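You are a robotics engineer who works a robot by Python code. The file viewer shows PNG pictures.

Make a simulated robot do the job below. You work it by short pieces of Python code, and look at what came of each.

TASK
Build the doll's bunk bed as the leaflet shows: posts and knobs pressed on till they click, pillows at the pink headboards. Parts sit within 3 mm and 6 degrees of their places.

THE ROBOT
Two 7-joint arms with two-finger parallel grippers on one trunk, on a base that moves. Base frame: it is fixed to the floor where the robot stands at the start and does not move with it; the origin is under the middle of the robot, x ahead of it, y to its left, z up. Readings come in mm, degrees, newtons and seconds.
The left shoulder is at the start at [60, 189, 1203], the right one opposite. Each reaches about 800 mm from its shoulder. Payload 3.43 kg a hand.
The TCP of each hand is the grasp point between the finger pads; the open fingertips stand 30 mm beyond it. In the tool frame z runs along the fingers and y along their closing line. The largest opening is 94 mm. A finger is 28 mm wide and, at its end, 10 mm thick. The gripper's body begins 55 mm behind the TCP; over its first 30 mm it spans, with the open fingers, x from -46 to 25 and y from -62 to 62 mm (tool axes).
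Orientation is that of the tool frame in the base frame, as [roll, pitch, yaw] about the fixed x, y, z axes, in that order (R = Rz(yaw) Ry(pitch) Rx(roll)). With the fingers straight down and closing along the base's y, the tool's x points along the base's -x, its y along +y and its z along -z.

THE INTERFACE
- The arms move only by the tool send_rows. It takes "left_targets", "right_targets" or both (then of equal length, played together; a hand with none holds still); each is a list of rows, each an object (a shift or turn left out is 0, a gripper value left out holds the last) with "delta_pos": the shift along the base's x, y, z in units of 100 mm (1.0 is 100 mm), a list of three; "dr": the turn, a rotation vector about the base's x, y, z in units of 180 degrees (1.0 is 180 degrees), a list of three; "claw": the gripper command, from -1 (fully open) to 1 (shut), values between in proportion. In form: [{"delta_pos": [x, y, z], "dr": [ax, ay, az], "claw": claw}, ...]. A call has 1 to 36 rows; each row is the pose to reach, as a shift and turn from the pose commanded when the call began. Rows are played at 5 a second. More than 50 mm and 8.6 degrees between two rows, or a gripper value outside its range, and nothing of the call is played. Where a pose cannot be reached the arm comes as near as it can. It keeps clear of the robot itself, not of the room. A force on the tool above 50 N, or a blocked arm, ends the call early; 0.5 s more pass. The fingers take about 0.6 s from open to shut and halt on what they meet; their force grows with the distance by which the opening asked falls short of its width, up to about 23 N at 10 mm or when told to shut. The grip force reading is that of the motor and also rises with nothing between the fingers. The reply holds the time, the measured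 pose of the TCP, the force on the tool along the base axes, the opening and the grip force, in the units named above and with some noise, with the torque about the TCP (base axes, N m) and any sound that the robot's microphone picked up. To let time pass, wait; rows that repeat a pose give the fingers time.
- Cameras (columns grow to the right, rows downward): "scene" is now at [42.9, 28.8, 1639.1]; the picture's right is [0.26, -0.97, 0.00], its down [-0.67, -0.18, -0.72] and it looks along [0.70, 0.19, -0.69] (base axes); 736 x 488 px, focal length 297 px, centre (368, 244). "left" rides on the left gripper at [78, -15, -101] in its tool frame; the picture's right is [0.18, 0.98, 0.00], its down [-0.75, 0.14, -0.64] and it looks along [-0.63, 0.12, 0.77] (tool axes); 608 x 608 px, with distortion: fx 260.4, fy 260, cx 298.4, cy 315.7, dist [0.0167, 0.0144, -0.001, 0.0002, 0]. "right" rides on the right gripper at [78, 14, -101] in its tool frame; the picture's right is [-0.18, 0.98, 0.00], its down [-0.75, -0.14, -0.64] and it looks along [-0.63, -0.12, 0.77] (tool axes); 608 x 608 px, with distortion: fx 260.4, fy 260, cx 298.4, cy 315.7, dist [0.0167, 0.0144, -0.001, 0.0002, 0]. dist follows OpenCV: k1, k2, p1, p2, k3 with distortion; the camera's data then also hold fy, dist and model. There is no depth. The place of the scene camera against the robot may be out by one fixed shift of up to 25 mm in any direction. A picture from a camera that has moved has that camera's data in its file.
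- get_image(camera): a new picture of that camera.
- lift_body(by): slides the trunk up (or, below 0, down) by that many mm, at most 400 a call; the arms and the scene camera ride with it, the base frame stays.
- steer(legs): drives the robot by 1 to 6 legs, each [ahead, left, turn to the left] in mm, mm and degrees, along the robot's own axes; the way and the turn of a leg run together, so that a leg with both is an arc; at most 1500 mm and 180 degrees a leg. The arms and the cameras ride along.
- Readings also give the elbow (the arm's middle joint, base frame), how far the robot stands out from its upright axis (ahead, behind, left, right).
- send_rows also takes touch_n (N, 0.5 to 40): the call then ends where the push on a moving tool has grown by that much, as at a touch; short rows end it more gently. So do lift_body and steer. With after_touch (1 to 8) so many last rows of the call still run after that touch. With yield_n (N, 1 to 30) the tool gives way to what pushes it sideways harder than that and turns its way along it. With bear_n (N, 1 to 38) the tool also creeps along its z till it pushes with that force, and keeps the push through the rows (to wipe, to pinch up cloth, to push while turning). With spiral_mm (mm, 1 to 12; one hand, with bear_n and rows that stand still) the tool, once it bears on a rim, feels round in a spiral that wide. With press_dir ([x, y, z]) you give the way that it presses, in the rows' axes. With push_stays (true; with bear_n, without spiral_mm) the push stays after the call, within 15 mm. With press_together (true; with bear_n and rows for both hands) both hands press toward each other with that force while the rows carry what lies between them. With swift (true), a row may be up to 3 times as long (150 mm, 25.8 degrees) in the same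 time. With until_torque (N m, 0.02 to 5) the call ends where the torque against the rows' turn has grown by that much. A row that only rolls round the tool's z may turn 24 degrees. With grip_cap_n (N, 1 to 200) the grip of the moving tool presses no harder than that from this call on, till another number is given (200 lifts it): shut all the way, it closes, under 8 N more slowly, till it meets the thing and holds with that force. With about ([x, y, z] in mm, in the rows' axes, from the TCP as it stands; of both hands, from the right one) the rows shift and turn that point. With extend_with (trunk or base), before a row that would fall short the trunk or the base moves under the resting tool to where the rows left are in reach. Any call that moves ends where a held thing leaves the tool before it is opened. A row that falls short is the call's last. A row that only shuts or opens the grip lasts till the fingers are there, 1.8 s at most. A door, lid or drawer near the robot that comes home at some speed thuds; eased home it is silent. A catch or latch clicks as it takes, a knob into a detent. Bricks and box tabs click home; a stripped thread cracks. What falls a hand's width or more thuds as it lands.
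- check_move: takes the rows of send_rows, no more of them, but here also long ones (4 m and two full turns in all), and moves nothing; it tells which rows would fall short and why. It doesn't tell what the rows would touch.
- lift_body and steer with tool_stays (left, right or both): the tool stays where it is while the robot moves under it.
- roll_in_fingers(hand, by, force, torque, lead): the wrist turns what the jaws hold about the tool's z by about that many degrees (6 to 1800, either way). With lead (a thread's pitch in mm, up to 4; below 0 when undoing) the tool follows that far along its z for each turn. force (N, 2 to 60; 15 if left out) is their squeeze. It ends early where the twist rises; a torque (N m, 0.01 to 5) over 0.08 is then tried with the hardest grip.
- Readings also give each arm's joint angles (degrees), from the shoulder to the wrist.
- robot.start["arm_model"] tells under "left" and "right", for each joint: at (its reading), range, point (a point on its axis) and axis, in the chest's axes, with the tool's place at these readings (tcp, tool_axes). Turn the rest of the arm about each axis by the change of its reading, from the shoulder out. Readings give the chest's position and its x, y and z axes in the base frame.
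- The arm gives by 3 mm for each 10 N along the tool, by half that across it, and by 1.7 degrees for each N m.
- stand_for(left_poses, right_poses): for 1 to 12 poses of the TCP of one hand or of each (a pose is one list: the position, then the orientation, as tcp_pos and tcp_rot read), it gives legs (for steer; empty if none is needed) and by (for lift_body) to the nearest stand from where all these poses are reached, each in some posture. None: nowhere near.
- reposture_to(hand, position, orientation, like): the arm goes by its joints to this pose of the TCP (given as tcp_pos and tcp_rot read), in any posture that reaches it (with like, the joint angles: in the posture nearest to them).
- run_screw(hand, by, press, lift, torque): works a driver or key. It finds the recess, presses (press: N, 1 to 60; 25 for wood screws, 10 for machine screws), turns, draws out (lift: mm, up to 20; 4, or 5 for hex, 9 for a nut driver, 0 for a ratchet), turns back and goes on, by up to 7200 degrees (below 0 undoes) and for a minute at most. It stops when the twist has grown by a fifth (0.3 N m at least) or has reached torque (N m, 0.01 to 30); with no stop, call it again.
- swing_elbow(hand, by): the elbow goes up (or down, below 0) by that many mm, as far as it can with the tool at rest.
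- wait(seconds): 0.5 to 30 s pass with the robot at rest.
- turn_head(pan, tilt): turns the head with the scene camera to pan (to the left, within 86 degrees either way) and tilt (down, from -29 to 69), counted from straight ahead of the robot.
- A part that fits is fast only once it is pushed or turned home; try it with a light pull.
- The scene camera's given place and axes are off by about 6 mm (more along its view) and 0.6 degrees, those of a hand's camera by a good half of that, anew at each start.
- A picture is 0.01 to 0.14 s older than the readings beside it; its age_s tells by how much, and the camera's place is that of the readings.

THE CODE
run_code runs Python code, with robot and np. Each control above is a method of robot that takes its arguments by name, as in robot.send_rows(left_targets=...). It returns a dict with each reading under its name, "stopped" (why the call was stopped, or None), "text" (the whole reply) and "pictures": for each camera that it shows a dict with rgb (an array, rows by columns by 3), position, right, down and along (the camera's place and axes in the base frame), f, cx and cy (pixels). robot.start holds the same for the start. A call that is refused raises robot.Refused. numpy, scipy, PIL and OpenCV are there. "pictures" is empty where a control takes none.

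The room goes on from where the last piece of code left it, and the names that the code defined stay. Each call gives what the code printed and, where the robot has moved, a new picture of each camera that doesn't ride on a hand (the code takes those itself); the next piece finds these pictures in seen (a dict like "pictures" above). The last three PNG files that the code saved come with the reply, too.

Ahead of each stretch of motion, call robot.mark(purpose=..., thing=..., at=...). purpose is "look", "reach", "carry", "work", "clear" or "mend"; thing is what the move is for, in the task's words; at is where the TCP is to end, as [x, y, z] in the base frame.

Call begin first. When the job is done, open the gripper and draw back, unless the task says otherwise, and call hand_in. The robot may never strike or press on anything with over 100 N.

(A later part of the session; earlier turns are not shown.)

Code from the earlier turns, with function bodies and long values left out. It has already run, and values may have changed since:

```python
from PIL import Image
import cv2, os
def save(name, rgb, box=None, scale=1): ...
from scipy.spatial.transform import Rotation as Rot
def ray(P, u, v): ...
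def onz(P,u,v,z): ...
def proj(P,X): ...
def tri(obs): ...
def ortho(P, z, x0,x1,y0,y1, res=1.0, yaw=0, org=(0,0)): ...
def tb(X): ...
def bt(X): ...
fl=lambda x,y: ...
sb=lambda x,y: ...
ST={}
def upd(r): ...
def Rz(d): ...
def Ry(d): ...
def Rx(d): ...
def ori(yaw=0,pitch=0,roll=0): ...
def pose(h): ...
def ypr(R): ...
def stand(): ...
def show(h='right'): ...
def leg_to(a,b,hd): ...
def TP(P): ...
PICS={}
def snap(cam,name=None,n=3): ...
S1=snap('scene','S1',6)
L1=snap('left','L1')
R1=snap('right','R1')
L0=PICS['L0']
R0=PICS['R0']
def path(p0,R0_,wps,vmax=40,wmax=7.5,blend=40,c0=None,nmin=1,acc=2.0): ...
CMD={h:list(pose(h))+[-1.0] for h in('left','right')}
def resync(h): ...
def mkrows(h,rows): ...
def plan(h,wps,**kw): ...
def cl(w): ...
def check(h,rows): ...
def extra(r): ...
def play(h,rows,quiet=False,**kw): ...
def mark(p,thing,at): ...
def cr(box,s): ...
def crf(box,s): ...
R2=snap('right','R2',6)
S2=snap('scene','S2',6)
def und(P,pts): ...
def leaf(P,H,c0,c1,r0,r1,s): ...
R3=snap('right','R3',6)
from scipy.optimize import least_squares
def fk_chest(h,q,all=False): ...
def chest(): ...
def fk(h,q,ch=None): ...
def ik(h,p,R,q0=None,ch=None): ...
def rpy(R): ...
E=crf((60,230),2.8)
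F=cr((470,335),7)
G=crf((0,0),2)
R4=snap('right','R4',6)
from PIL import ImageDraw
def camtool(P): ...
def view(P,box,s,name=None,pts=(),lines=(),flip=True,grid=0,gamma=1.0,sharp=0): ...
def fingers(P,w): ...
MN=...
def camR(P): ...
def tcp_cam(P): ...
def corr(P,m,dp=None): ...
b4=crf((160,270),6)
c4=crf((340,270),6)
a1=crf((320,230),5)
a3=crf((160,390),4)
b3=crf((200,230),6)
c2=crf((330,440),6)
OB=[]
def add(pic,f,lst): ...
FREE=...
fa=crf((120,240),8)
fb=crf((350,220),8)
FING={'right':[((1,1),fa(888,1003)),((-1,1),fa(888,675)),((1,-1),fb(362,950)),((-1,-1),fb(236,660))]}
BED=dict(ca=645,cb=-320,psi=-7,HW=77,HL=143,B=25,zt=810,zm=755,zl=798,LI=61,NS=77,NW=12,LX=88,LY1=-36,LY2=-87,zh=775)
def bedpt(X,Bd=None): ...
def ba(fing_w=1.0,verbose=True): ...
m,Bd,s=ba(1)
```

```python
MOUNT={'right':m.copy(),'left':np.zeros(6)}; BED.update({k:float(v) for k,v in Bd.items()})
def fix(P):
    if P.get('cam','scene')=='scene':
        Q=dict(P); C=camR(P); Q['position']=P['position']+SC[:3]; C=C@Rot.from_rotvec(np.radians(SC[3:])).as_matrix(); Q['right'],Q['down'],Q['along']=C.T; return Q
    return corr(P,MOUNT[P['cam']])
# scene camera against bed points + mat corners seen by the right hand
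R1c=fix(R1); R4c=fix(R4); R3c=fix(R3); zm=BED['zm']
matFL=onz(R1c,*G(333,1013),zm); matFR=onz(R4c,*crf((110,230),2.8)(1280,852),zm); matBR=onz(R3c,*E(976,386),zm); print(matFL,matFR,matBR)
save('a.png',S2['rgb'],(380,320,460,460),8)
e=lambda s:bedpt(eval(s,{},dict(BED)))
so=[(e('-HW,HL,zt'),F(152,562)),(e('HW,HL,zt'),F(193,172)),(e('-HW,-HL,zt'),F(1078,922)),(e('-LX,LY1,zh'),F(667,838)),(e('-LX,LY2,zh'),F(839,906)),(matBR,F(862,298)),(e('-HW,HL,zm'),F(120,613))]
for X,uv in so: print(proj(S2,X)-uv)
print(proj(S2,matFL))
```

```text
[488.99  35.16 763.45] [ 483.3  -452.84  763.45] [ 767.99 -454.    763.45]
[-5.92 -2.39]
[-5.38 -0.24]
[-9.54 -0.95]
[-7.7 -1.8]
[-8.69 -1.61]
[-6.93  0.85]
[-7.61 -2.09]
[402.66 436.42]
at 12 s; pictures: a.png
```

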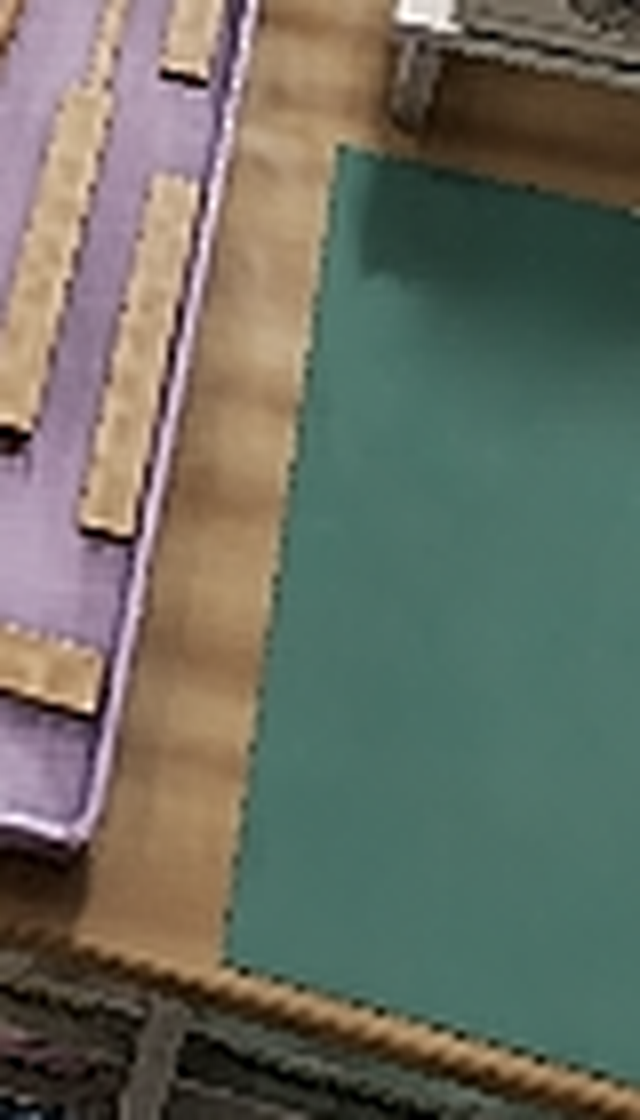

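```python
so.append((matFL,cr((380,320),8)(226,960)))
def fS(x):
    global SC
    SC=x; Q=fix(S2); return np.concatenate([np.ravel([proj(Q,X)-uv for X,uv in so])/0.4,x[:3]/15,x[3:]/0.6])
s=least_squares(fS,np.zeros(6)); SC=s.x; print(SC,s.fun*.4)
S2c=fix(S2); S1c=fix(S1)
def orthov(P,z,a0,a1,b0,b1,res,name=None,grid=50,polys=()):
    im=Image.fromarray(ortho(P,z,a0,a1,b0,b1,res)); d=ImageDraw.Draw(im)
    if grid:
        for a in np.arange(np.ceil(a0/grid)*grid,a1,grid):
            y=(a1-a)/res; d.text((2,y-5),'%d'%a,fill=(255,255,0))
            for b in np.arange(np.ceil(b0/grid)*grid,b1,grid):
                x=(b1-b)/res; d.line([x-3,y,x+3,y],fill=(255,0,0)); d.line([x,y-3,x,y+3],fill=(255,0,0))
        for b in np.arange(np.ceil(b0/grid)*grid,b1,grid): d.text(((b1-b)/res-8,2),'%d'%b,fill=(255,255,0))
    for pl in polys: d.line([((b1-p[1])/res,(a1-p[0])/res) for p in pl],fill=(255,0,0))
    if name: im.save(name)
    return im
orthov(S1c,770,470,970,50,620,0.45,'a.png')
orthov(R1c,770,470,970,50,350,0.45,'b.png')
```

```text
[11.69  5.77 -1.82 -0.25 -0.18  0.94] [ 0.42 -0.46 -0.09  0.44  0.06  0.37  0.46 -0.21  0.08 -0.13 -0.11  0.18
 -1.4  -0.28  0.43  0.12  0.31  0.15 -0.05 -0.17 -0.12  0.63]
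at 12 s; pictures: a.png, b.png
```

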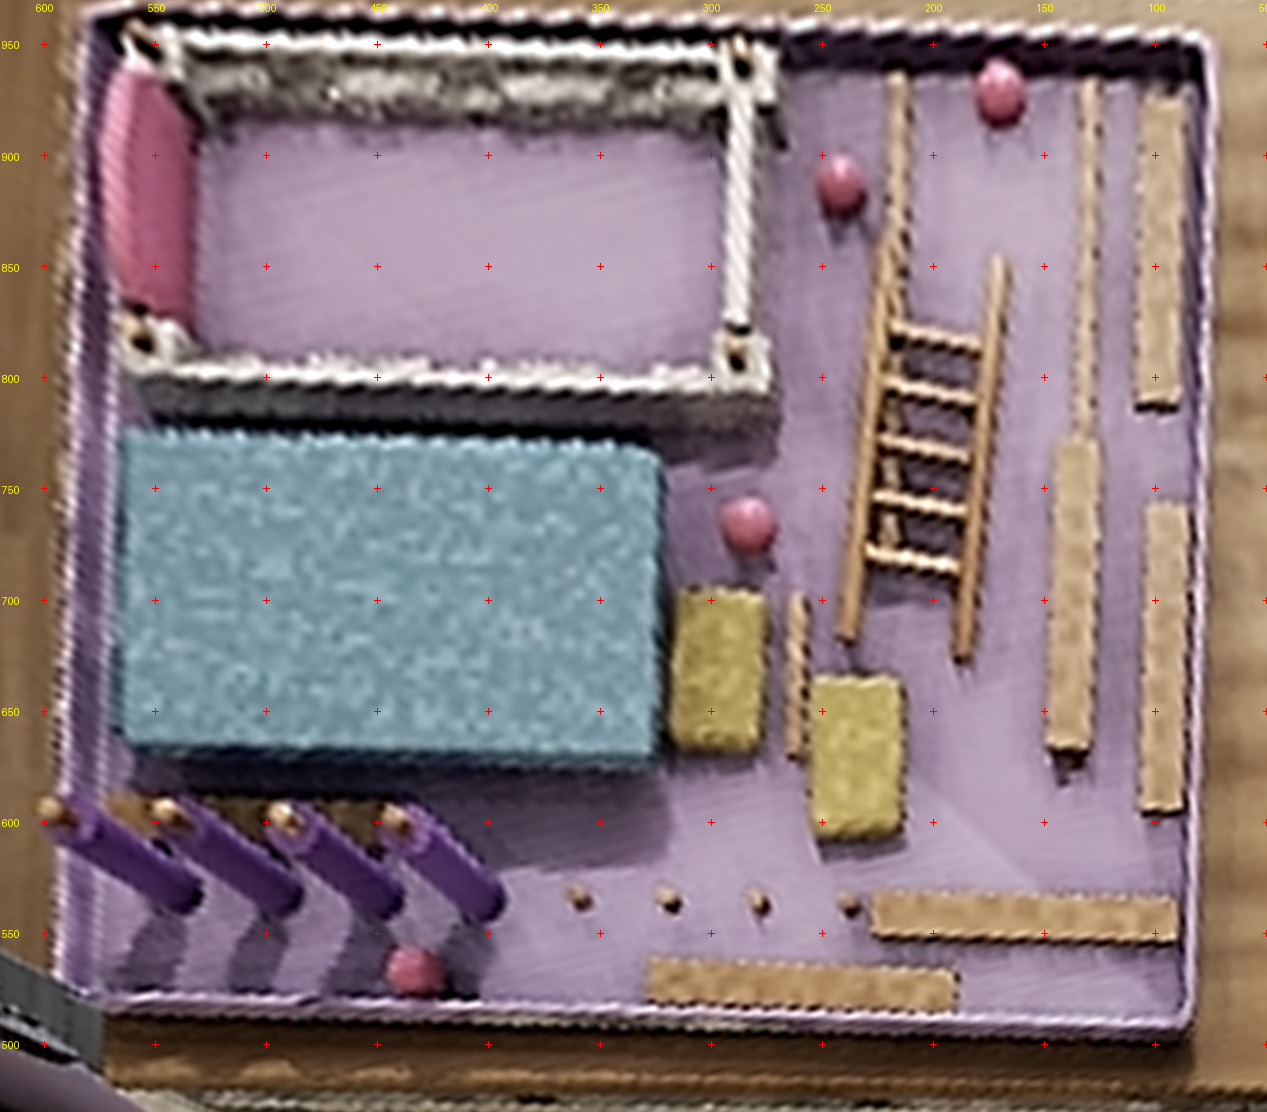

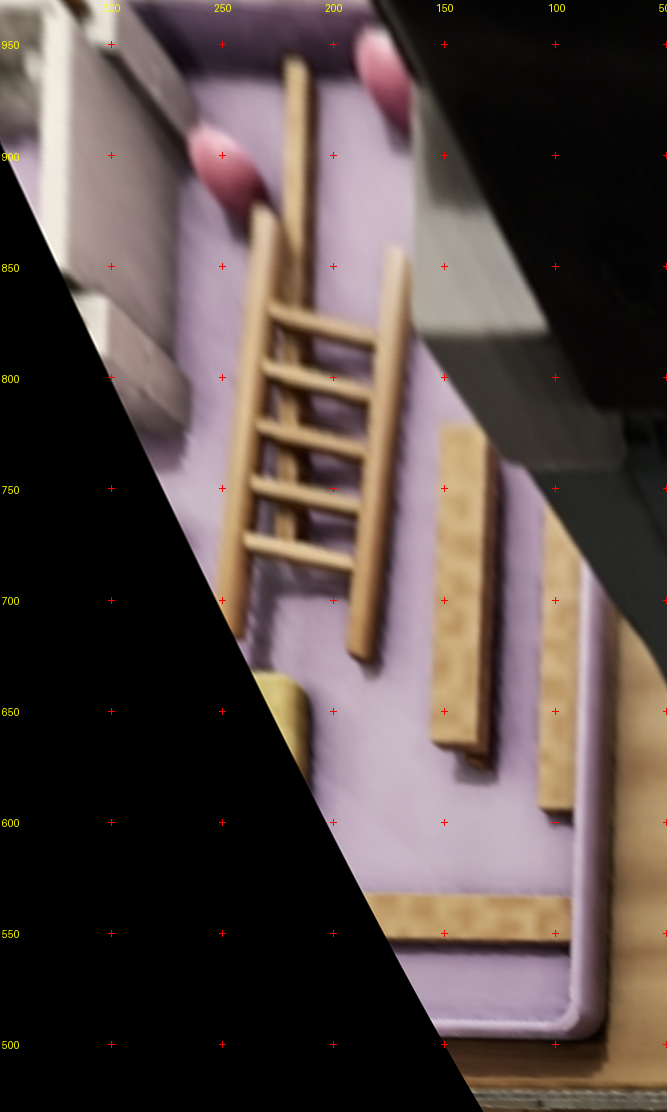

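```python
def go(h,wps,chk=True,quiet=False,vmax=40,blend=40,nmin=1,wmax=7.5,acc=2.0,**kw):
    rows=plan(h,wps,vmax=vmax,blend=blend,nmin=nmin,wmax=wmax,acc=acc)
    if chk:
        t=robot.check_move(**{h+'_targets':mkrows(h,rows[:36])})['text']
        if 'every row is in reach' not in t: raise RuntimeError(t)
    while len(rows)>36:
        r=play(h,rows[:36],quiet=True,**kw); rows=rows[36:]
        if r['stopped']: show(h); return r
    return play(h,rows,quiet=quiet,**kw)
def shot(cam,name):
    P=snap(cam,name,n=4); Q=fix(P)
    if cam!='scene':
        p,R=Q['tcpc']; print(name,'tcp by cam',p,ypr(R),'cmd diff',p-CMD[cam][0])
    return Q
mark('reach','slat',[615,125,885])
r=go('right',[([612,-100,945],None),([615,125,885],ori(-2,0),cl(60))])
R5=shot('right','R5')
view(R5,(0,200,608,608),2.3,'a.png',sharp=.7)
```

```text
right t 15.0 pos [613.36 125.42 886.6 ] ypr [-1.9 -0.1  0.1] w 60.2 gf 0.1 F [ 0.04  0.09 -0.2 ] T [-14.  18.  20.] J [-39.5, 62.1, -3.9, 99.6, 0.5, 22.1, 40.7] stop None
  >> right joints allow a turn about the tool's z of: [130.0, -210.0]
R5 tcp by cam [614.02 124.59 884.91] [-1.99 -0.07 -0.03] cmd diff [-0.98 -0.41 -0.09]
at 15 s; pictures: scene, a.png
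```

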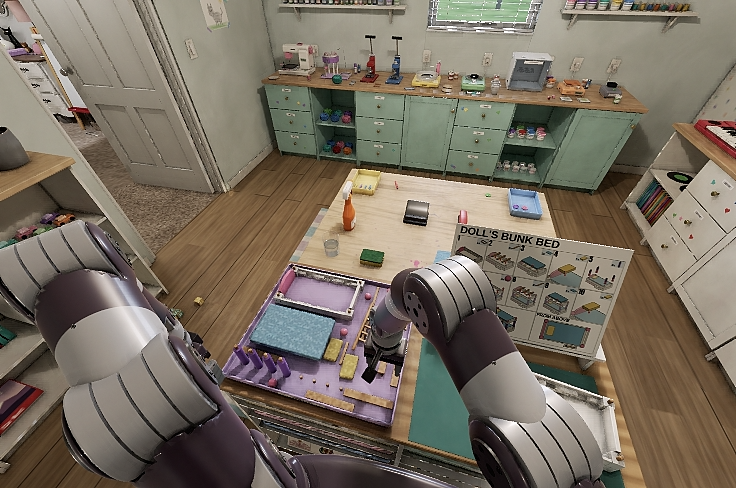

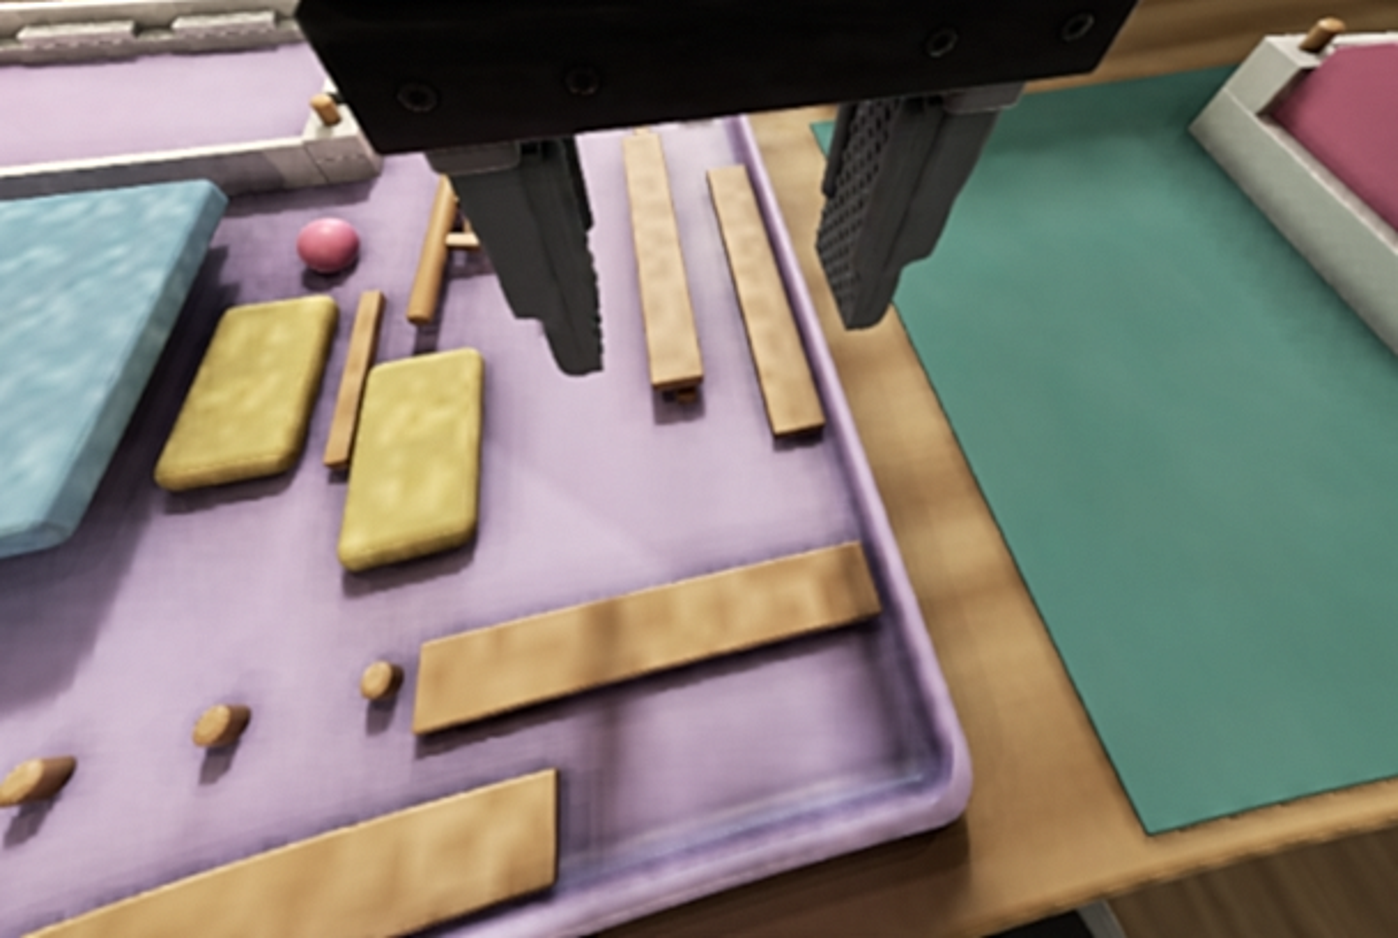

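```python
from scipy.ndimage import map_coordinates
def lab(P):
    if '_lab' not in P:
        a=P['rgb'].astype(np.float32)/255; P['_lab']=cv2.GaussianBlur(cv2.cvtColor(a,cv2.COLOR_RGB2Lab),(0,0),0.6)
    return P['_lab']
def find_edge(P,X,T,rng,wt=(1,1,1),thr=1.5,sigma=None):
    """for 3D points X with 3D tangents T: edge point in the picture along the normal"""
    uv=np.atleast_2d(proj(P,X)); t=np.atleast_2d(proj(P,X+0.5*T))-uv; t/=np.linalg.norm(t,axis=1,keepdims=True)+1e-9; n=np.stack([-t[:,1],t[:,0]],1)
    s=np.arange(-rng-1,rng+1.01,0.125); Lb=lab(P); prof=0
    for o in(-1,0,1):
        q=uv[:,None,:]+s[None,:,None]*n[:,None,:]+o*t[:,None,:]
        prof=prof+np.stack([cv2.remap(Lb[...,c],q[...,0].astype(np.float32),q[...,1].astype(np.float32),cv2.INTER_CUBIC)*wt[c] for c in range(3)],-1)/3
    g=np.linalg.norm(prof[:,16:]-prof[:,:-16],axis=2)/2; ss=s[8:-8]
    loc=np.zeros_like(g,bool); loc[:,1:-1]=(g[:,1:-1]>=g[:,:-2])&(g[:,1:-1]>g[:,2:])
    sc=g*loc*np.exp(-.5*(ss/(sigma or rng))**2); k=sc.argmax(1); i=np.arange(len(k))
    Hh,Ww=Lb.shape[:2]
    ok=(sc[i,k]>0)&(g[i,k]>thr)&(uv[:,0]>4)&(uv[:,0]<Ww-5)&(uv[:,1]>4)&(uv[:,1]<Hh-5)
    if P.get('mask') is not None:
        ok&=~P['mask'][np.clip(uv[:,1].round().astype(int),0,Hh-1),np.clip(uv[:,0].round().astype(int),0,Ww-1)]
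    return uv+ss[k][:,None]*n,n,ok
def gripmask(P,w,pad=3):
    p,R=P['tcpc']; m=np.zeros(P['rgb'].shape[:2],np.uint8)
    def hull(pts):
        uv=proj(P,np.array([p+R@np.array(x,float) for x in pts])); cv2.fillConvexPoly(m,cv2.convexHull(np.clip(uv,-2000,2600).round().astype(np.int32)),1)
    for s in(1,-1):
        y=w/2
        hull([(x,s*(y+dy),z) for x in(-14,14) for dy,z in[(0,30),(11,30),(12,8),(0,-45),(12,-45)]])
        hull([(x,s*(y+dy),z) for x in(-14,14) for dy,z in[(0,10),(18,10),(25,-45),(0,-45)]])
        hull([(x,s*(y+dy),z) for x in(-20,20) for dy,z in[(0,-35),(26,-35),(26,-60),(0,-60)]])
    hull([(x,y,z) for x in(-46,27) for y in(-66,66) for z in(-52,-85)])
    m[int(P['cy'])+100:,120:500]=1
    P['mask']=cv2.dilate(m,np.ones((2*pad+1,2*pad+1),np.uint8))>0; return P
def seg(A,B,step=3,trim=1.5):
    A=np.array(A,float);B=np.array(B,float); Ln=np.linalg.norm(B-A); n=step if isinstance(step,int) and step>100 else None
    return A,B
def edgefit(model,x0,free,pics,rngs=(4,2.5,1.5,1.5),prior=None,step=2.0,verbose=True,**kw):
    """model(x,i)-> list of segments (A,B) for picture i;  x: dict"""
    x=dict(x0); N={}
    def samp(xx,i):
        Xs=[];Ts=[]
        for j,(A,B) in enumerate(model(xx,i)):
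            A=np.array(A,float);B=np.array(B,float)
            if (i,j) not in N: N[i,j]=int(np.clip(np.linalg.norm(B-A)/step,1,25))
            t=(np.arange(N[i,j])+1)/(N[i,j]+1); Xs.append(A+t[:,None]*(B-A)); Ts.append(np.tile((B-A)/np.linalg.norm(B-A),(len(t),1)))
        return np.vstack(Xs),np.vstack(Ts)
    for rng in rngs:
        ob=[find_edge(P,*samp(x,i),rng,**kw) for i,P in enumerate(pics)]
        def f(v):
            xx=dict(x); xx.update(zip(free,v)); r=[]
            for i,(P,(q,n,ok)) in enumerate(zip(pics,ob)): r.append(((np.atleast_2d(proj(P,samp(xx,i)[0]))-q)*n).sum(1)[ok])
            if prior: r.append([(xx[k]-x0[k])/sg*.4 for k,sg in prior.items()])
            return np.concatenate(r)
        s=least_squares(f,[x[k] for k in free],loss='cauchy',f_scale=0.4); x.update(zip(free,map(float,s.x)))
    if verbose: print({k:round(x[k],2) for k in free},'n',len(s.fun),'med',round(float(np.median(np.abs(s.fun))),2))
    return x
def rect(x):
    Rr=Rz(x['yaw'])@Ry(x.get('tp',0))@Rx(x.get('tr',0)); c=np.array([x['a'],x['b'],x['z']])
    return [c+Rr@np.array([sx*x['L']/2,sy*x['W']/2,0]) for sx,sy in[(1,1),(-1,1),(-1,-1),(1,-1)]]
def rectm(x,i):
    c=rect(x); return [(c[k],c[(k+1)%4]) for k in range(4)]
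def loop(c): return list(c)+[c[0]]
gripmask(R5,60.2); gripmask(R1c,93.8)
V=crf((0,200),2.3)
print(*tri([(R5,*V(653,386)),(R1c,*G(146,733))]),*tri([(R5,*V(703,376)),(R1c,*G(187,732))]),*tri([(R5,*V(623,138)),(R1c,*G(232,553))]))
print('D',*tri([(R5,*V(774,434)),(R1c,*G(224,768))]))
print('matFL',*tri([(R5,*V(1149,834)),(R1c,*G(333,1013))]))
sA=edgefit(rectm,dict(a=699,b=137,z=778,yaw=-2,L=135,W=20),['a','b','z','yaw','L','W'],[R5,R1c])
sB=edgefit(rectm,dict(a=557,b=160,z=770,yaw=89,L=135,W=20),['a','b','z','yaw','L','W'],[R5,R1c])
sD=edgefit(rectm,dict(a=674,b=96,z=770,yaw=-1,L=135,W=20),['a','b','z','yaw','L','W'],[R5,R1c])
view(R5,(160,230,440,540),4.3,'a.png',lines=[loop(rect(s)) for s in(sA,sB,sD)])
```

```text
[627.83 144.84 782.9 ] [0.9796364888780793, 0.9796364888783681] [627.06 126.02 780.89] [0.4721524603456333, 0.4721524603456673] [764.61 139.51 781.82] [0.4771588355221513, 0.47715883552226096]
D [603.5  104.58 775.18] [0.670115050917945, 0.6701150509175936]
matFL [488.75  35.47 762.91] [0.3070696557836831, 0.3070696557836395]
{'a': 804.92, 'b': 129.49, 'z': 783.99, 'yaw': -1.92, 'L': 355.91, 'W': 19.21} n 39 med 0.23
{'a': 555.33, 'b': 155.27, 'z': 777.87, 'yaw': 88.83, 'L': 134.4, 'W': 19.63} n 109 med 0.13
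{'a': 671.03, 'b': 93.56, 'z': 773.7, 'yaw': -1.46, 'L': 135.26, 'W': 21.37} n 101 med 0.11
at 15 s; pictures: a.png
```

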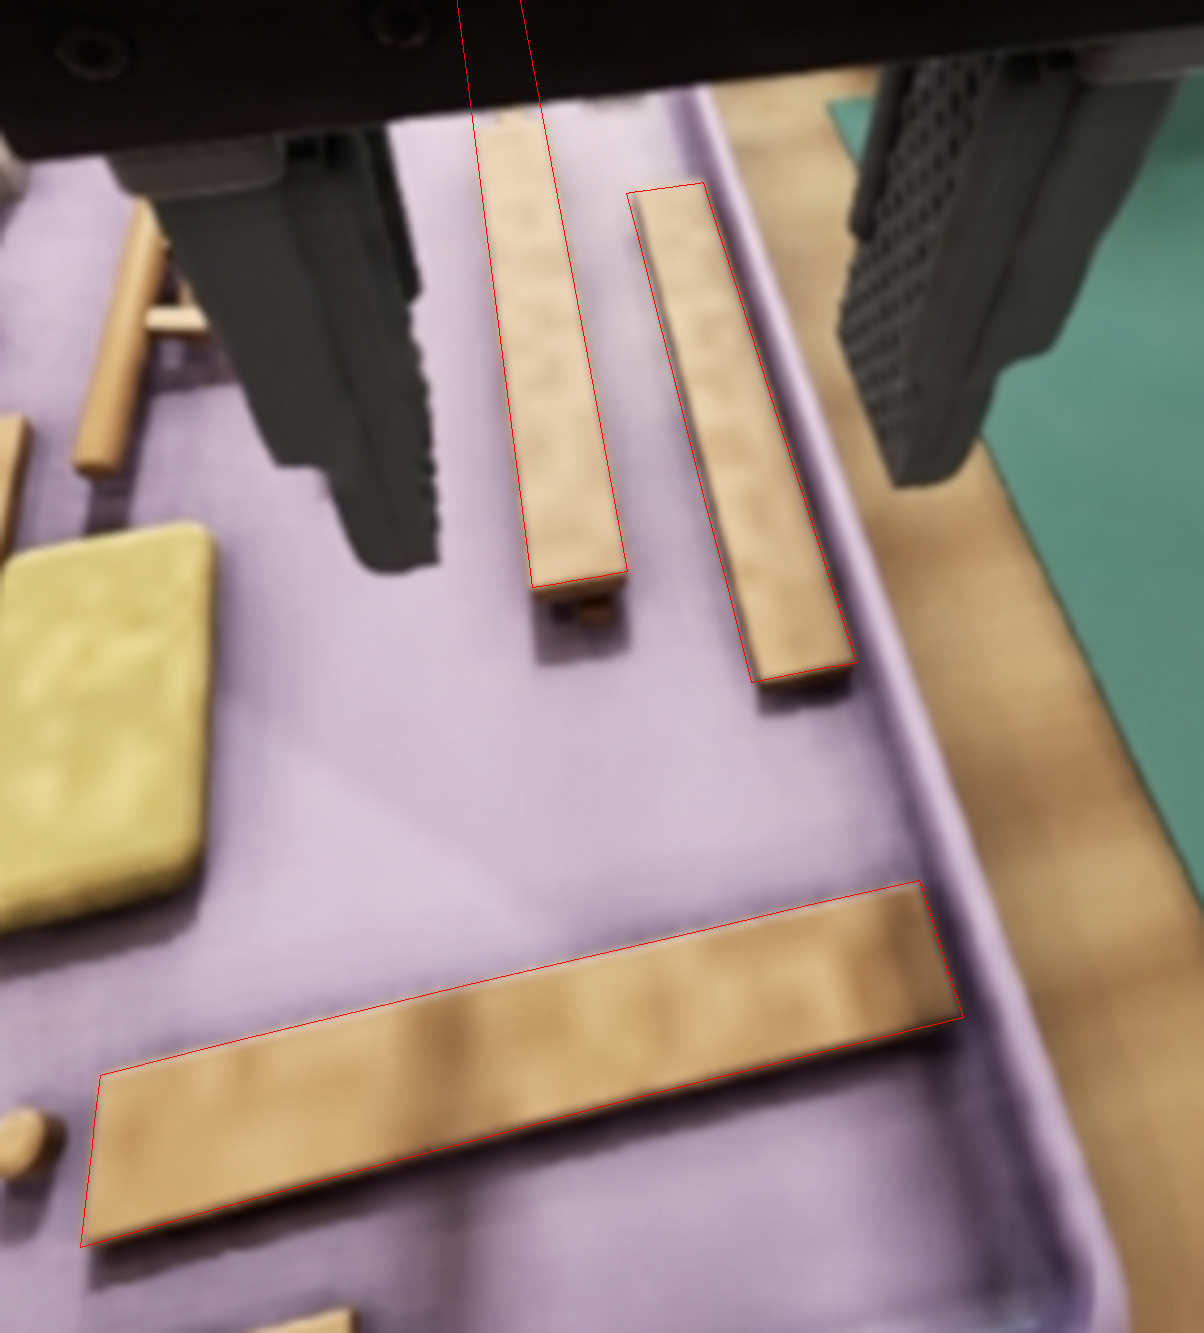

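```python
sA=dict(a=695.3,b=133,z=782.5,yaw=-2,L=135.5,W=20)
g=np.array([695.8,133.3,805.5])
mark('reach','slat',g)
r=go('right',[(g+[0,0,35],ori(-2,0),cl(33)),(g,None)],blend=20,vmax=35)
R6=shot('right','R6')
view(R6,(150,220,450,560),4,'a.png',lines=[loop(rect(sA)),loop(rect(sD))]+fingers(dict(tcp=R6['tcpc']),ST['right_gripper_width']),gamma=.8)
```

```text
right t 17.0 pos [695.74 134.93 805.  ] ypr [-1.9  0.4 -0. ] w 33.7 gf 0.1 F [-0.44 -0.23  0.  ] T [  0.   0. -20.] J [-34.7, 84.7, -7.5, 69.2, -0.5, 33.3, 36.7] stop None
  >> right joints allow a turn about the tool's z of: [130.0, -210.0]
R6 tcp by cam [697.89 135.51 802.89] [-1.97  0.41 -0.13] cmd diff [ 2.09  2.21 -2.61]
at 17 s; pictures: scene, a.png
```

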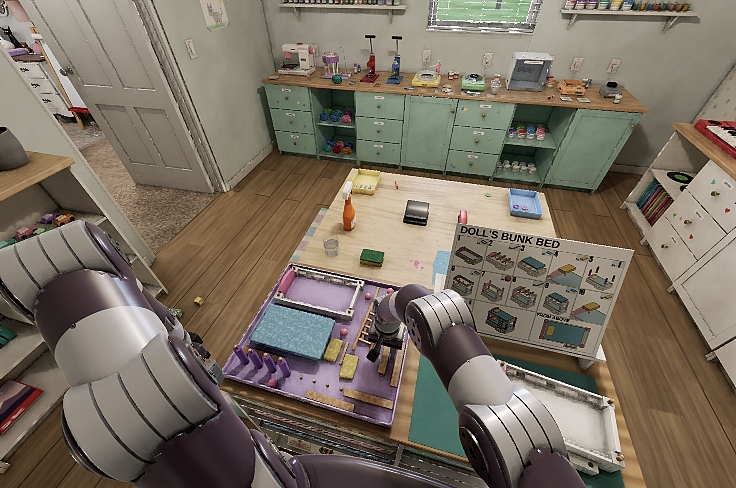

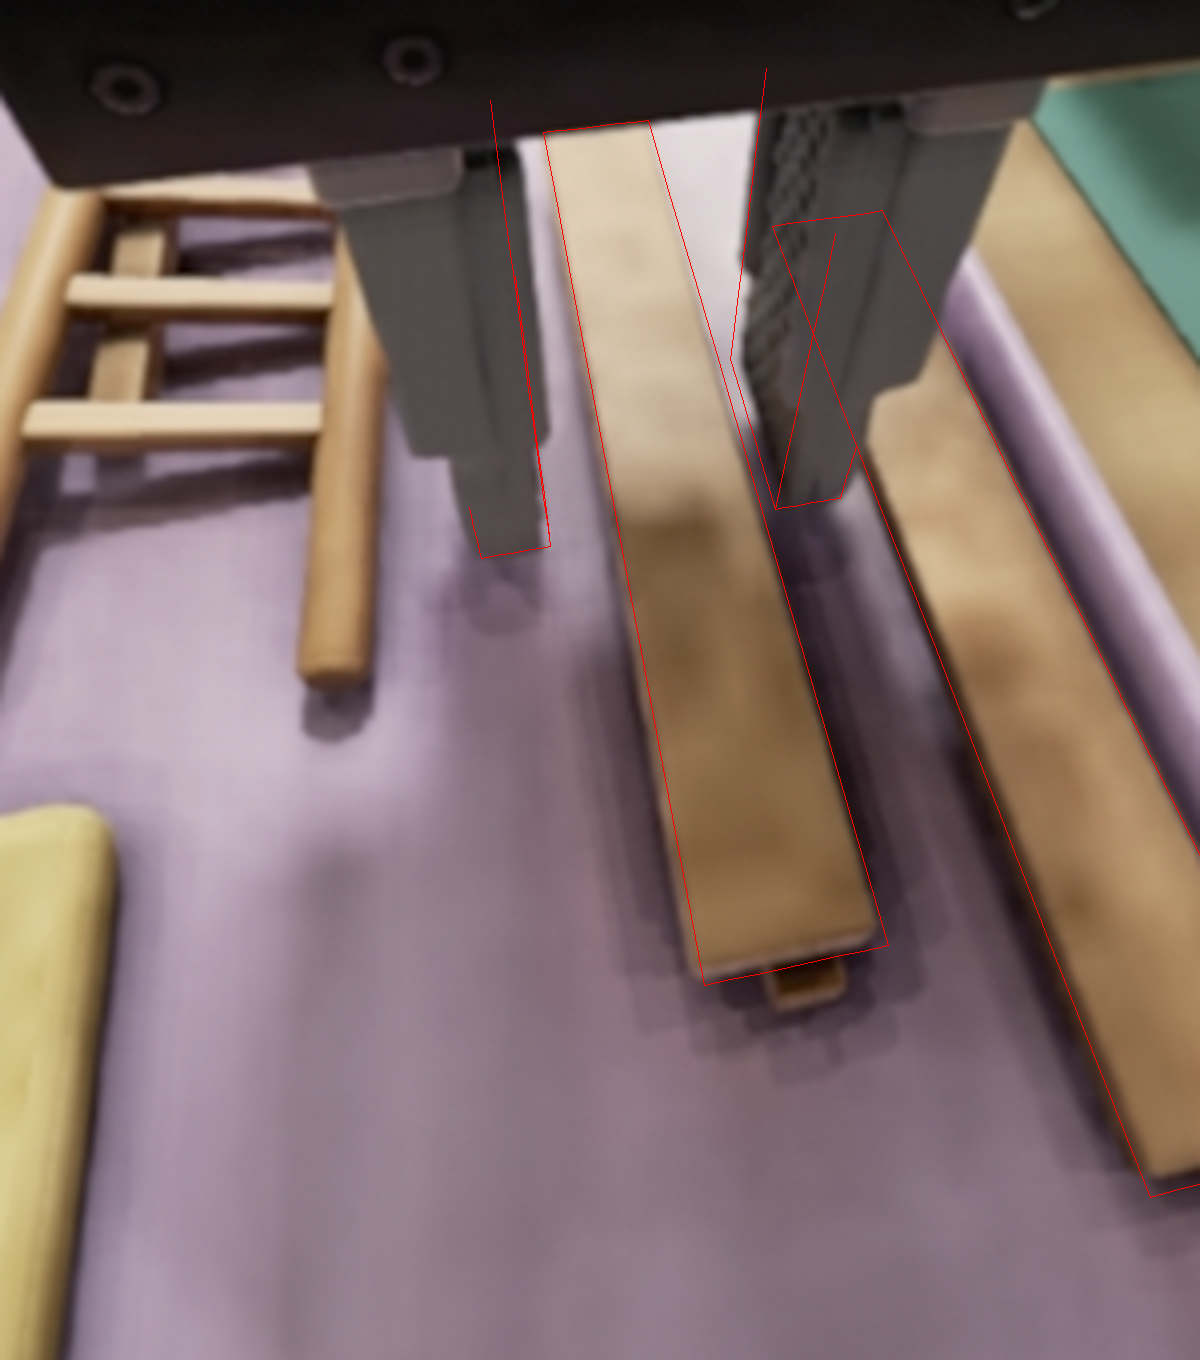

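```python
def nudge(h,d,R=None,claw=None,n=1,hold=0,**kw):
    p0,R0_,c0=CMD[h]; rows=path(p0,R0_,[(p0+np.array(d,float),R,claw)],c0=c0,nmin=n)
    rows+= [rows[-1]]*hold
    return play(h,rows,**kw)
def grip(h,c=1.0,d=(0,0,0),**kw):
    p0,R0_,c0=CMD[h]; p=p0+np.array(d,float)
    rows=([(p,R0_,c0)] if np.any(d) else [])+[(p,R0_,c)]
    return play(h,rows,**kw)
r=grip('right',1.0,(-1.8,-2.2,1.5))
R7=shot('right','R7')
view(R7,(150,220,450,560),4,'a.png',lines=[loop(rect(sA))]+fingers(dict(tcp=R7['tcpc']),ST['right_gripper_width']),gamma=.8)
```

```text
right t 17.6 pos [694.21 132.45 806.2 ] ypr [-1.9  0.3 -0.1] w 18.9 gf 22.5 F [-0.09 -0.18  0.5 ] T [-18. -14.   0.] J [-34.6, 84.0, -7.3, 70.2, -0.5, 32.7, 36.6] stop None
  >> right joints allow a turn about the tool's z of: [130.0, -210.0]
R7 tcp by cam [694.8  133.73 804.9 ] [-1.9   0.26 -0.21] cmd diff [ 0.8   2.63 -2.1 ]
at 18 s; pictures: scene, a.png
```

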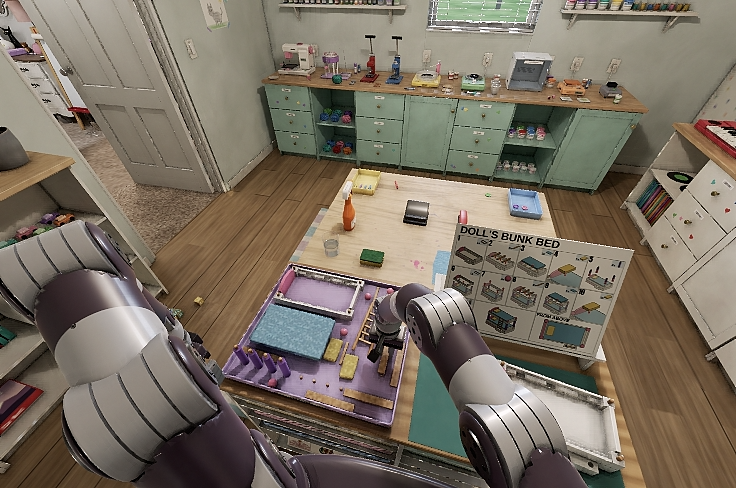

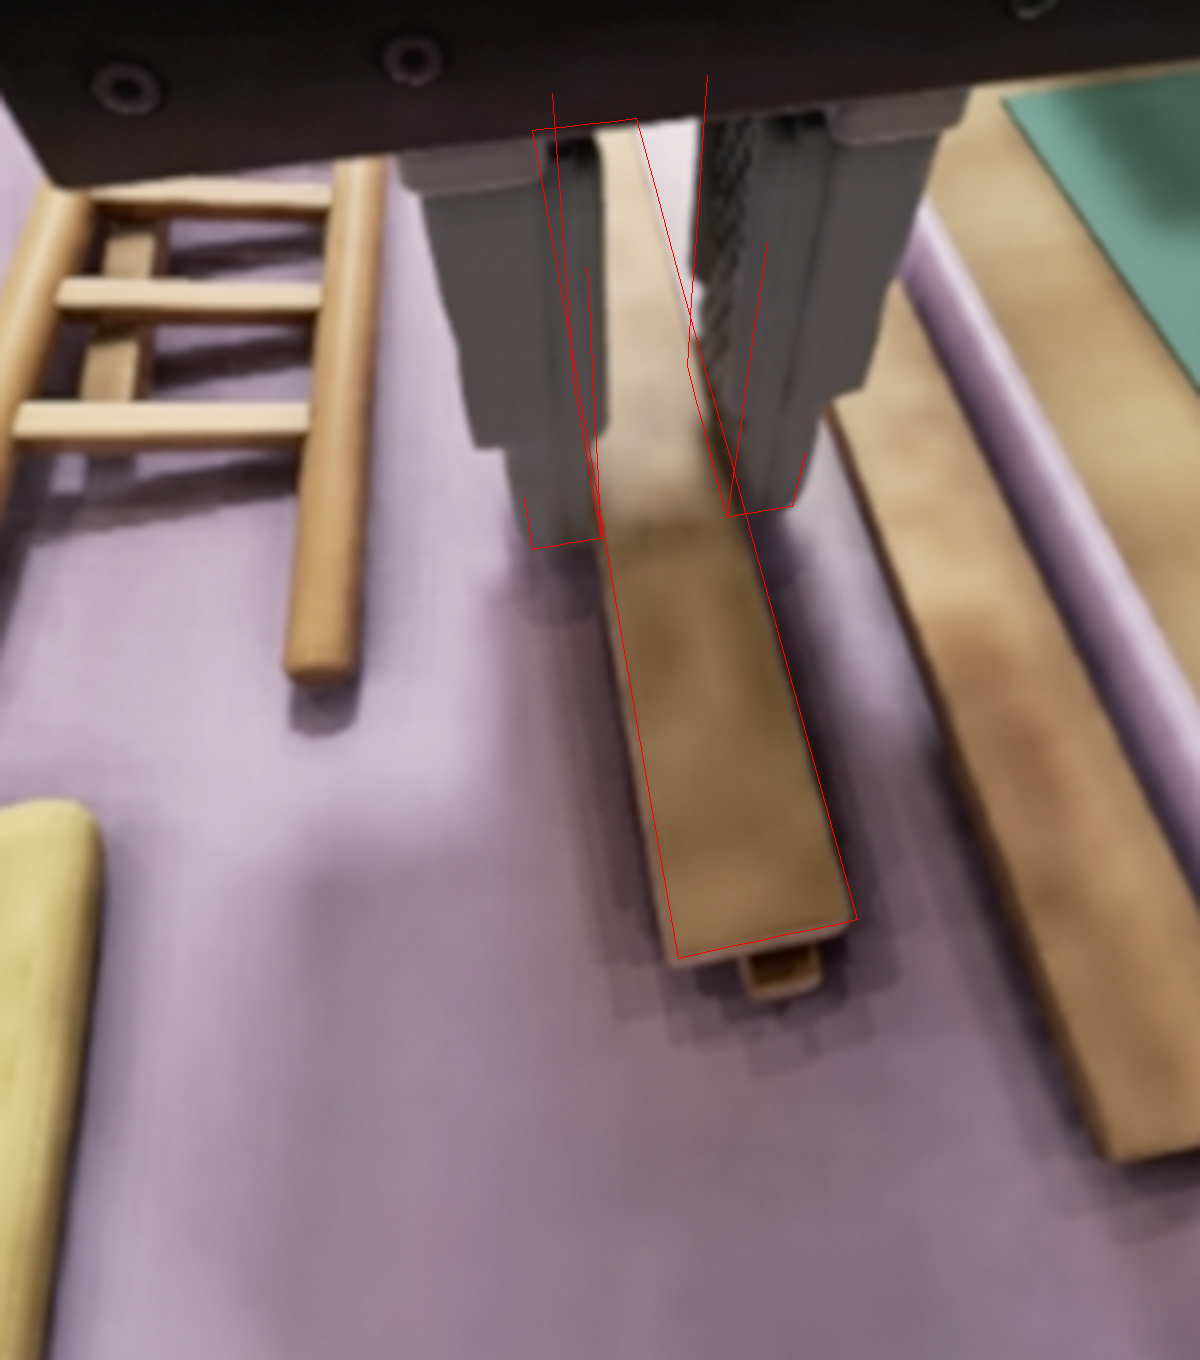

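```python
tgt=bedpt([0,-BED['NS'],862]); print(tgt)
mark('carry','slat',bedpt([0,-BED['NS'],835]))
p=CMD['right'][0]
r=go('right',[(p+[0,-5,70],None),([660,-120,920],ori(-6,0)),(tgt+[0,30,45],ori(BED['psi'],0)),(tgt,None)],blend=35,vmax=45)
R8=shot('right','R8')
def bedlines(Bd=None,dz=0):
    Bd=Bd or BED; g=dict(Bd); HW,HL,B,zt,zl,LI,NS,NW=[g[k] for k in('HW','HL','B','zt','zl','LI','NS','NW')]; out=[]
    for sx in(1,-1):
        for sy in(1,-1):
            out.append([bedpt([sx*x,sy*y,zt+dz],Bd) for x,y in[(HW,HL),(HW-B,HL),(HW-B,HL-B),(HW,HL-B),(HW,HL)]])
        for y0,y1 in[(HL-B,NS+NW),(NS-NW,NW),(-NW,-NS+NW),(-NS-NW,-HL+B)]:
            out.append([bedpt([sx*x,y,zl+dz],Bd) for x,y in[(HW-6,y0),(LI,y0),(LI,y1),(HW-6,y1)]])
    return out
view(R8,(0,200,608,608),2.4,'a.png',lines=bedlines(),sharp=.7)
```

```text
[ 620.79 -375.47  862.  ]
right t 21.0 pos [ 617.37 -377.03  861.3 ] ypr [-8.   0.1  0.1] w 18.9 gf 22.9 F [ 0.09 -0.27  0.1 ] T [ 13.  27. -30.] J [34.1, 59.5, 5.8, 98.4, 0.7, 16.2, -27.0] stop None
  >> right joints allow a turn about the tool's z of: [200.0, -140.0]
R8 tcp by cam [ 618.2  -376.07  860.37] [-7.98  0.06  0.05] cmd diff [-2.6  -0.6  -1.63]
at 21 s; pictures: scene, a.png
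```

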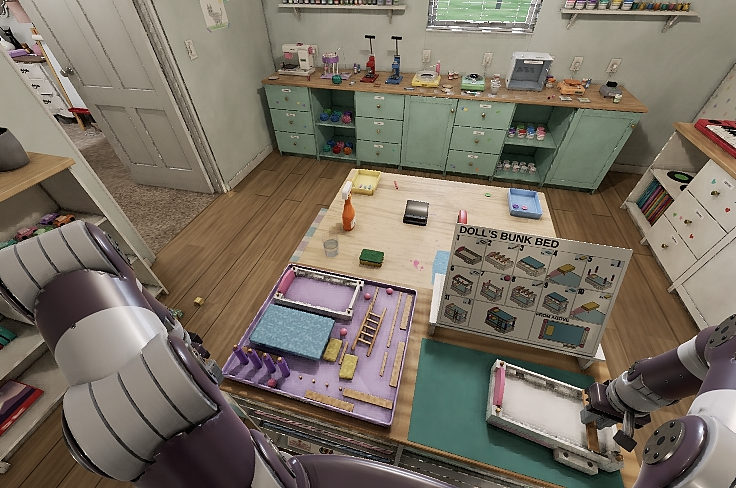

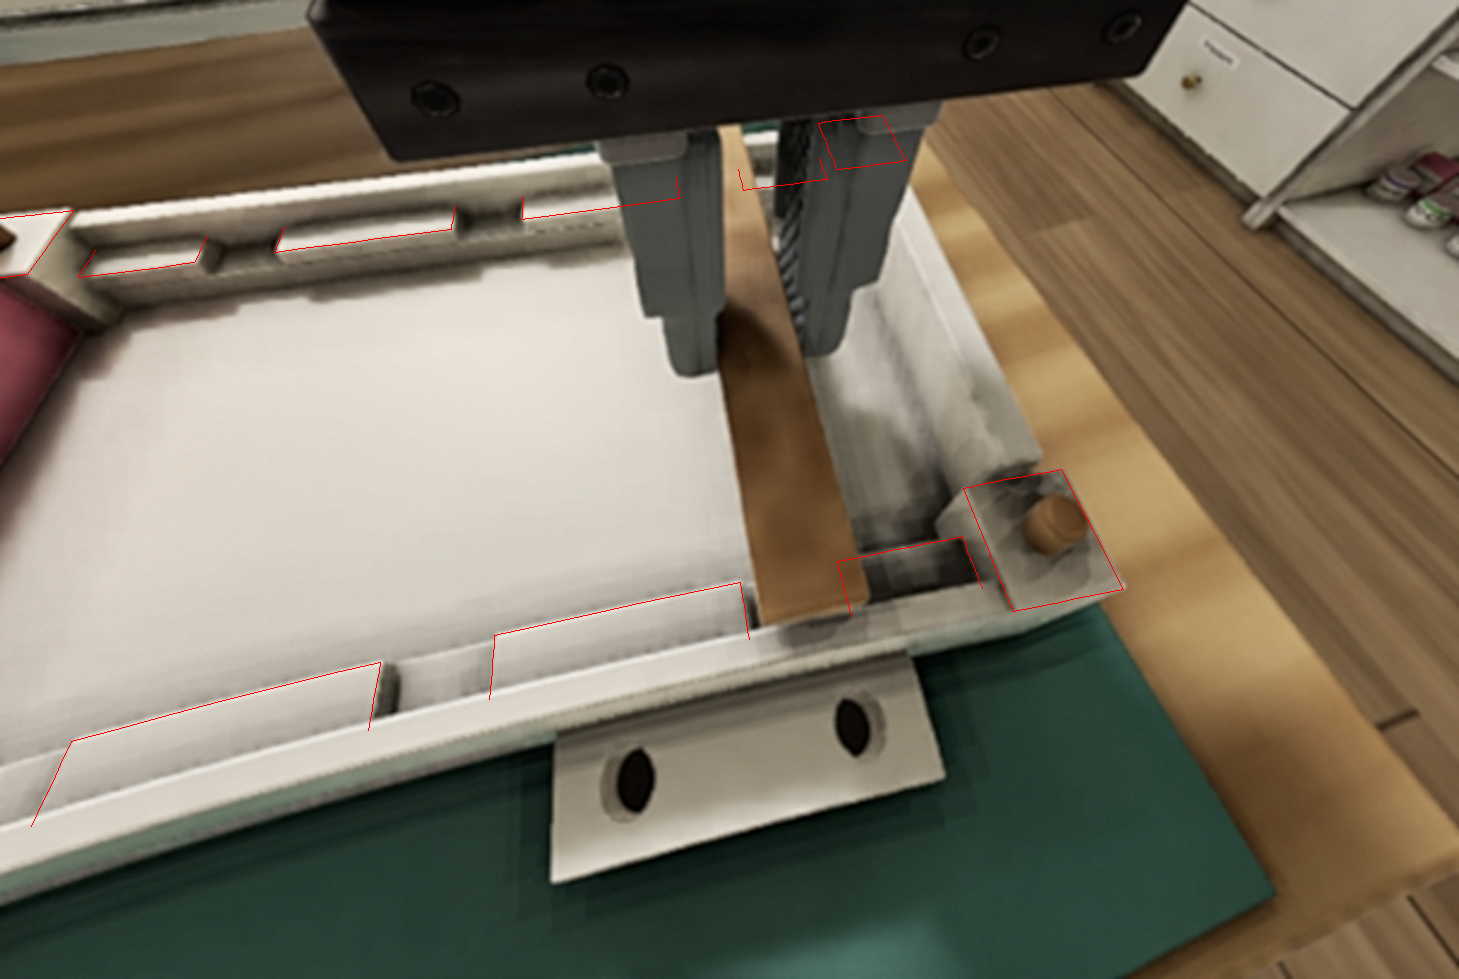

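```python
gripmask(R8,18.9); gripmask(R4c,93.8); gripmask(R3c,93.8)
def railm(x,i):
    L_=[]
    for sx in ((1,-1) if i!=2 else (1,)):
        y0,y1=(-55,100) if i==0 else (-100,100)
        if sx==1 and i==0: y0=-30
        L_+=[(bedpt([sx*x['RI'],y0,x['zr']]),bedpt([sx*x['RI'],y1,x['zr']])),(bedpt([sx*x['RO'],y0,x['zr']]),bedpt([sx*x['RO'],y1,x['zr']]))]
    return L_
rl_=edgefit(railm,dict(RI=68.6,RO=74.6,zr=822),['RI','RO','zr'],[R8,R4c,R3c],rngs=(2,1.5,1))
def tobed(X,Bd=None):
    Bd=Bd or BED; return Rz(-Bd['psi'])@(np.array(X)-[Bd['ca'],Bd['cb'],0])
p,R=R8['tcpc']
def slatm(x,i):
    c=rect(x); return [(c[1],c[2]),(c[2]+(c[3]-c[2])*.02,c[2]+(c[3]-c[2])*.3),(c[1]+(c[0]-c[1])*.02,c[1]+(c[0]-c[1])*.3)]
c0=p+R@np.array([-.5,0,22.4])
x=edgefit(slatm,dict(a=c0[0],b=c0[1],z=c0[2],yaw=-8,L=135.5,W=20),['a','b','W','yaw'],[R8],rngs=(2.5,1.5,1))
print(tobed([x['a'],x['b'],x['z']]),tobed(p))
view(R8,(270,380,400,500),10,'a.png',lines=[loop(rect(x))]+[list(s) for s in railm(rl_,1)],sharp=.7,gamma=.8)
```

```text
{'RI': 68.53, 'RO': 74.52, 'zr': 822.3} n 167 med 0.22
{'a': 618.77, 'b': -375.66, 'W': 20.0, 'yaw': -7.74} n 43 med 0.13
[ -1.98 -75.04 837.97] [ -2.49 -75.53 860.37]
at 21 s; pictures: a.png
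```

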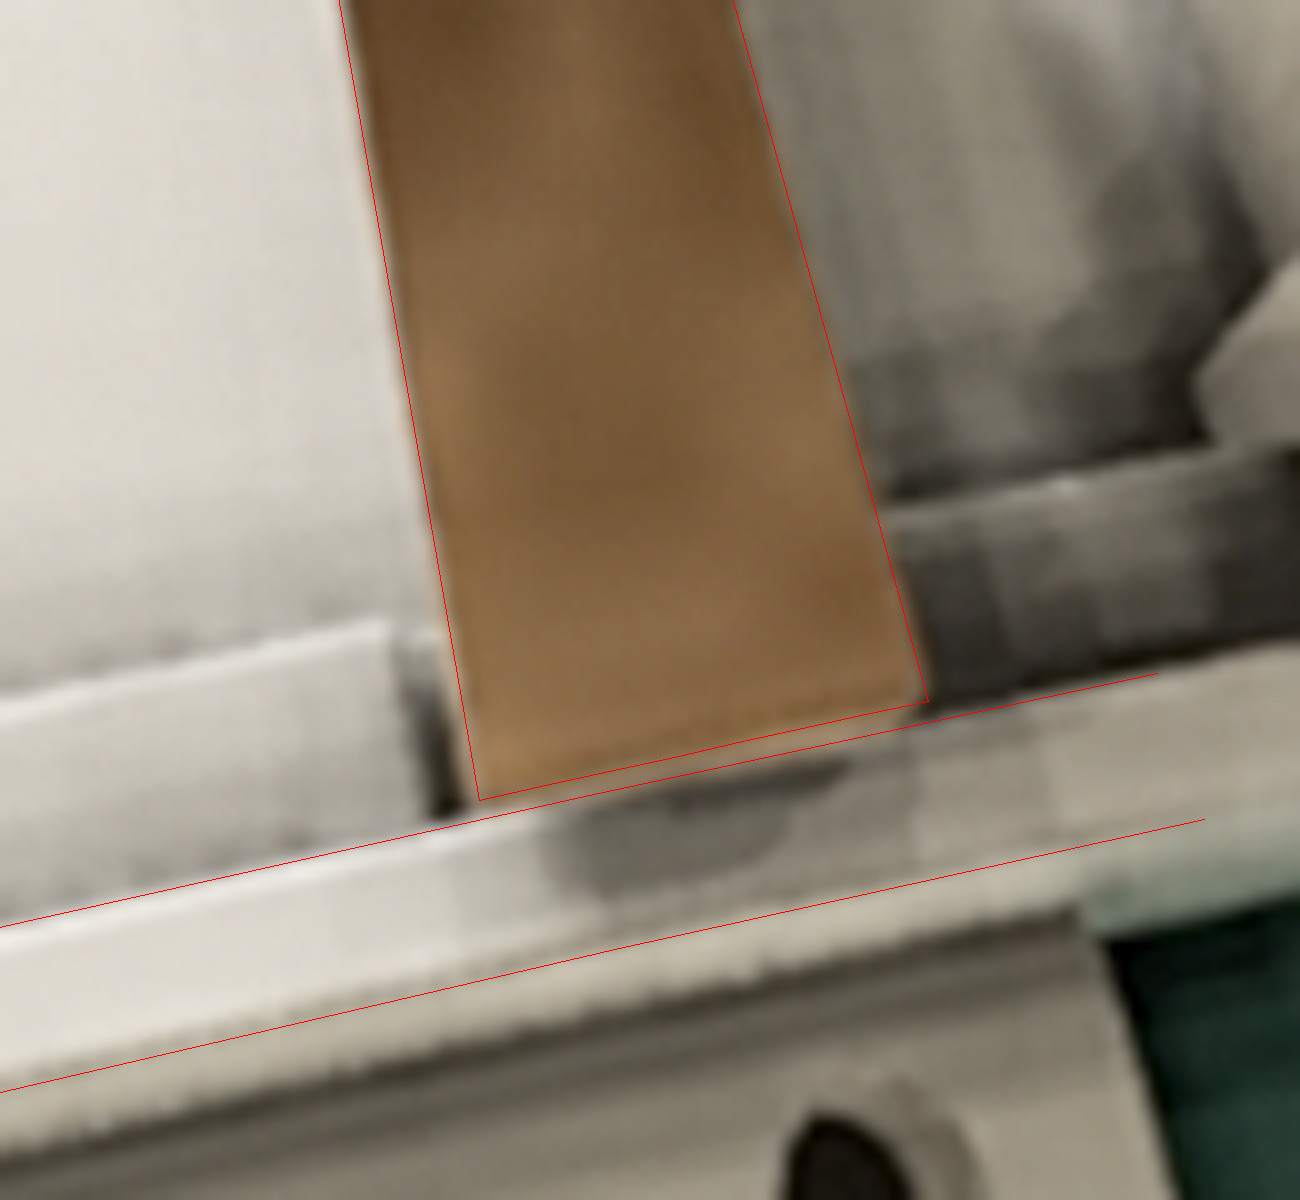

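```python
def tcpnow(h):
    P=TP(robot.get_image(camera=h)['pictures'][h]); P['cam']=h; return tcp_cam(P)
def goto_cam(h,pt,Rt=None,**kw):
    """move so that the camera-implied TCP gets to pt"""
    p,R=tcpnow(h); Rn=None if Rt is None else (Rt@R.T)@CMD[h][1]
    r=nudge(h,np.array(pt)-p,R=Rn,**kw); p,R=tcpnow(h); print('  now',p,'err',p-pt,'ypr',ypr(R)); return r
off=np.array([x['a'],x['b'],x['z']])-p; print(off)
tg=bedpt([0.2,-BED['NS'],0])-off; tg[2]=851.5
r=goto_cam('right',tg,ori(BED['psi']-0.2,0),n=2)
```

```text
[  0.57   0.41 -22.4 ]
right t 21.8 pos [ 620.72 -376.3   853.1 ] ypr [-8. -0.  0.] w 18.9 gf 23.2 F [-0.67 -0.23 -0.6 ] T [  9. -27.   0.] J [33.7, 61.0, 5.9, 97.0, 0.5, 15.9, -26.5] stop None
  >> right joints allow a turn about the tool's z of: [200.0, -140.0]
  now [ 621.68 -374.91  851.55] err [1.26 1.   0.05] ypr [-7.99  0.19  0.05]
at 22 s; pictures: scene
```

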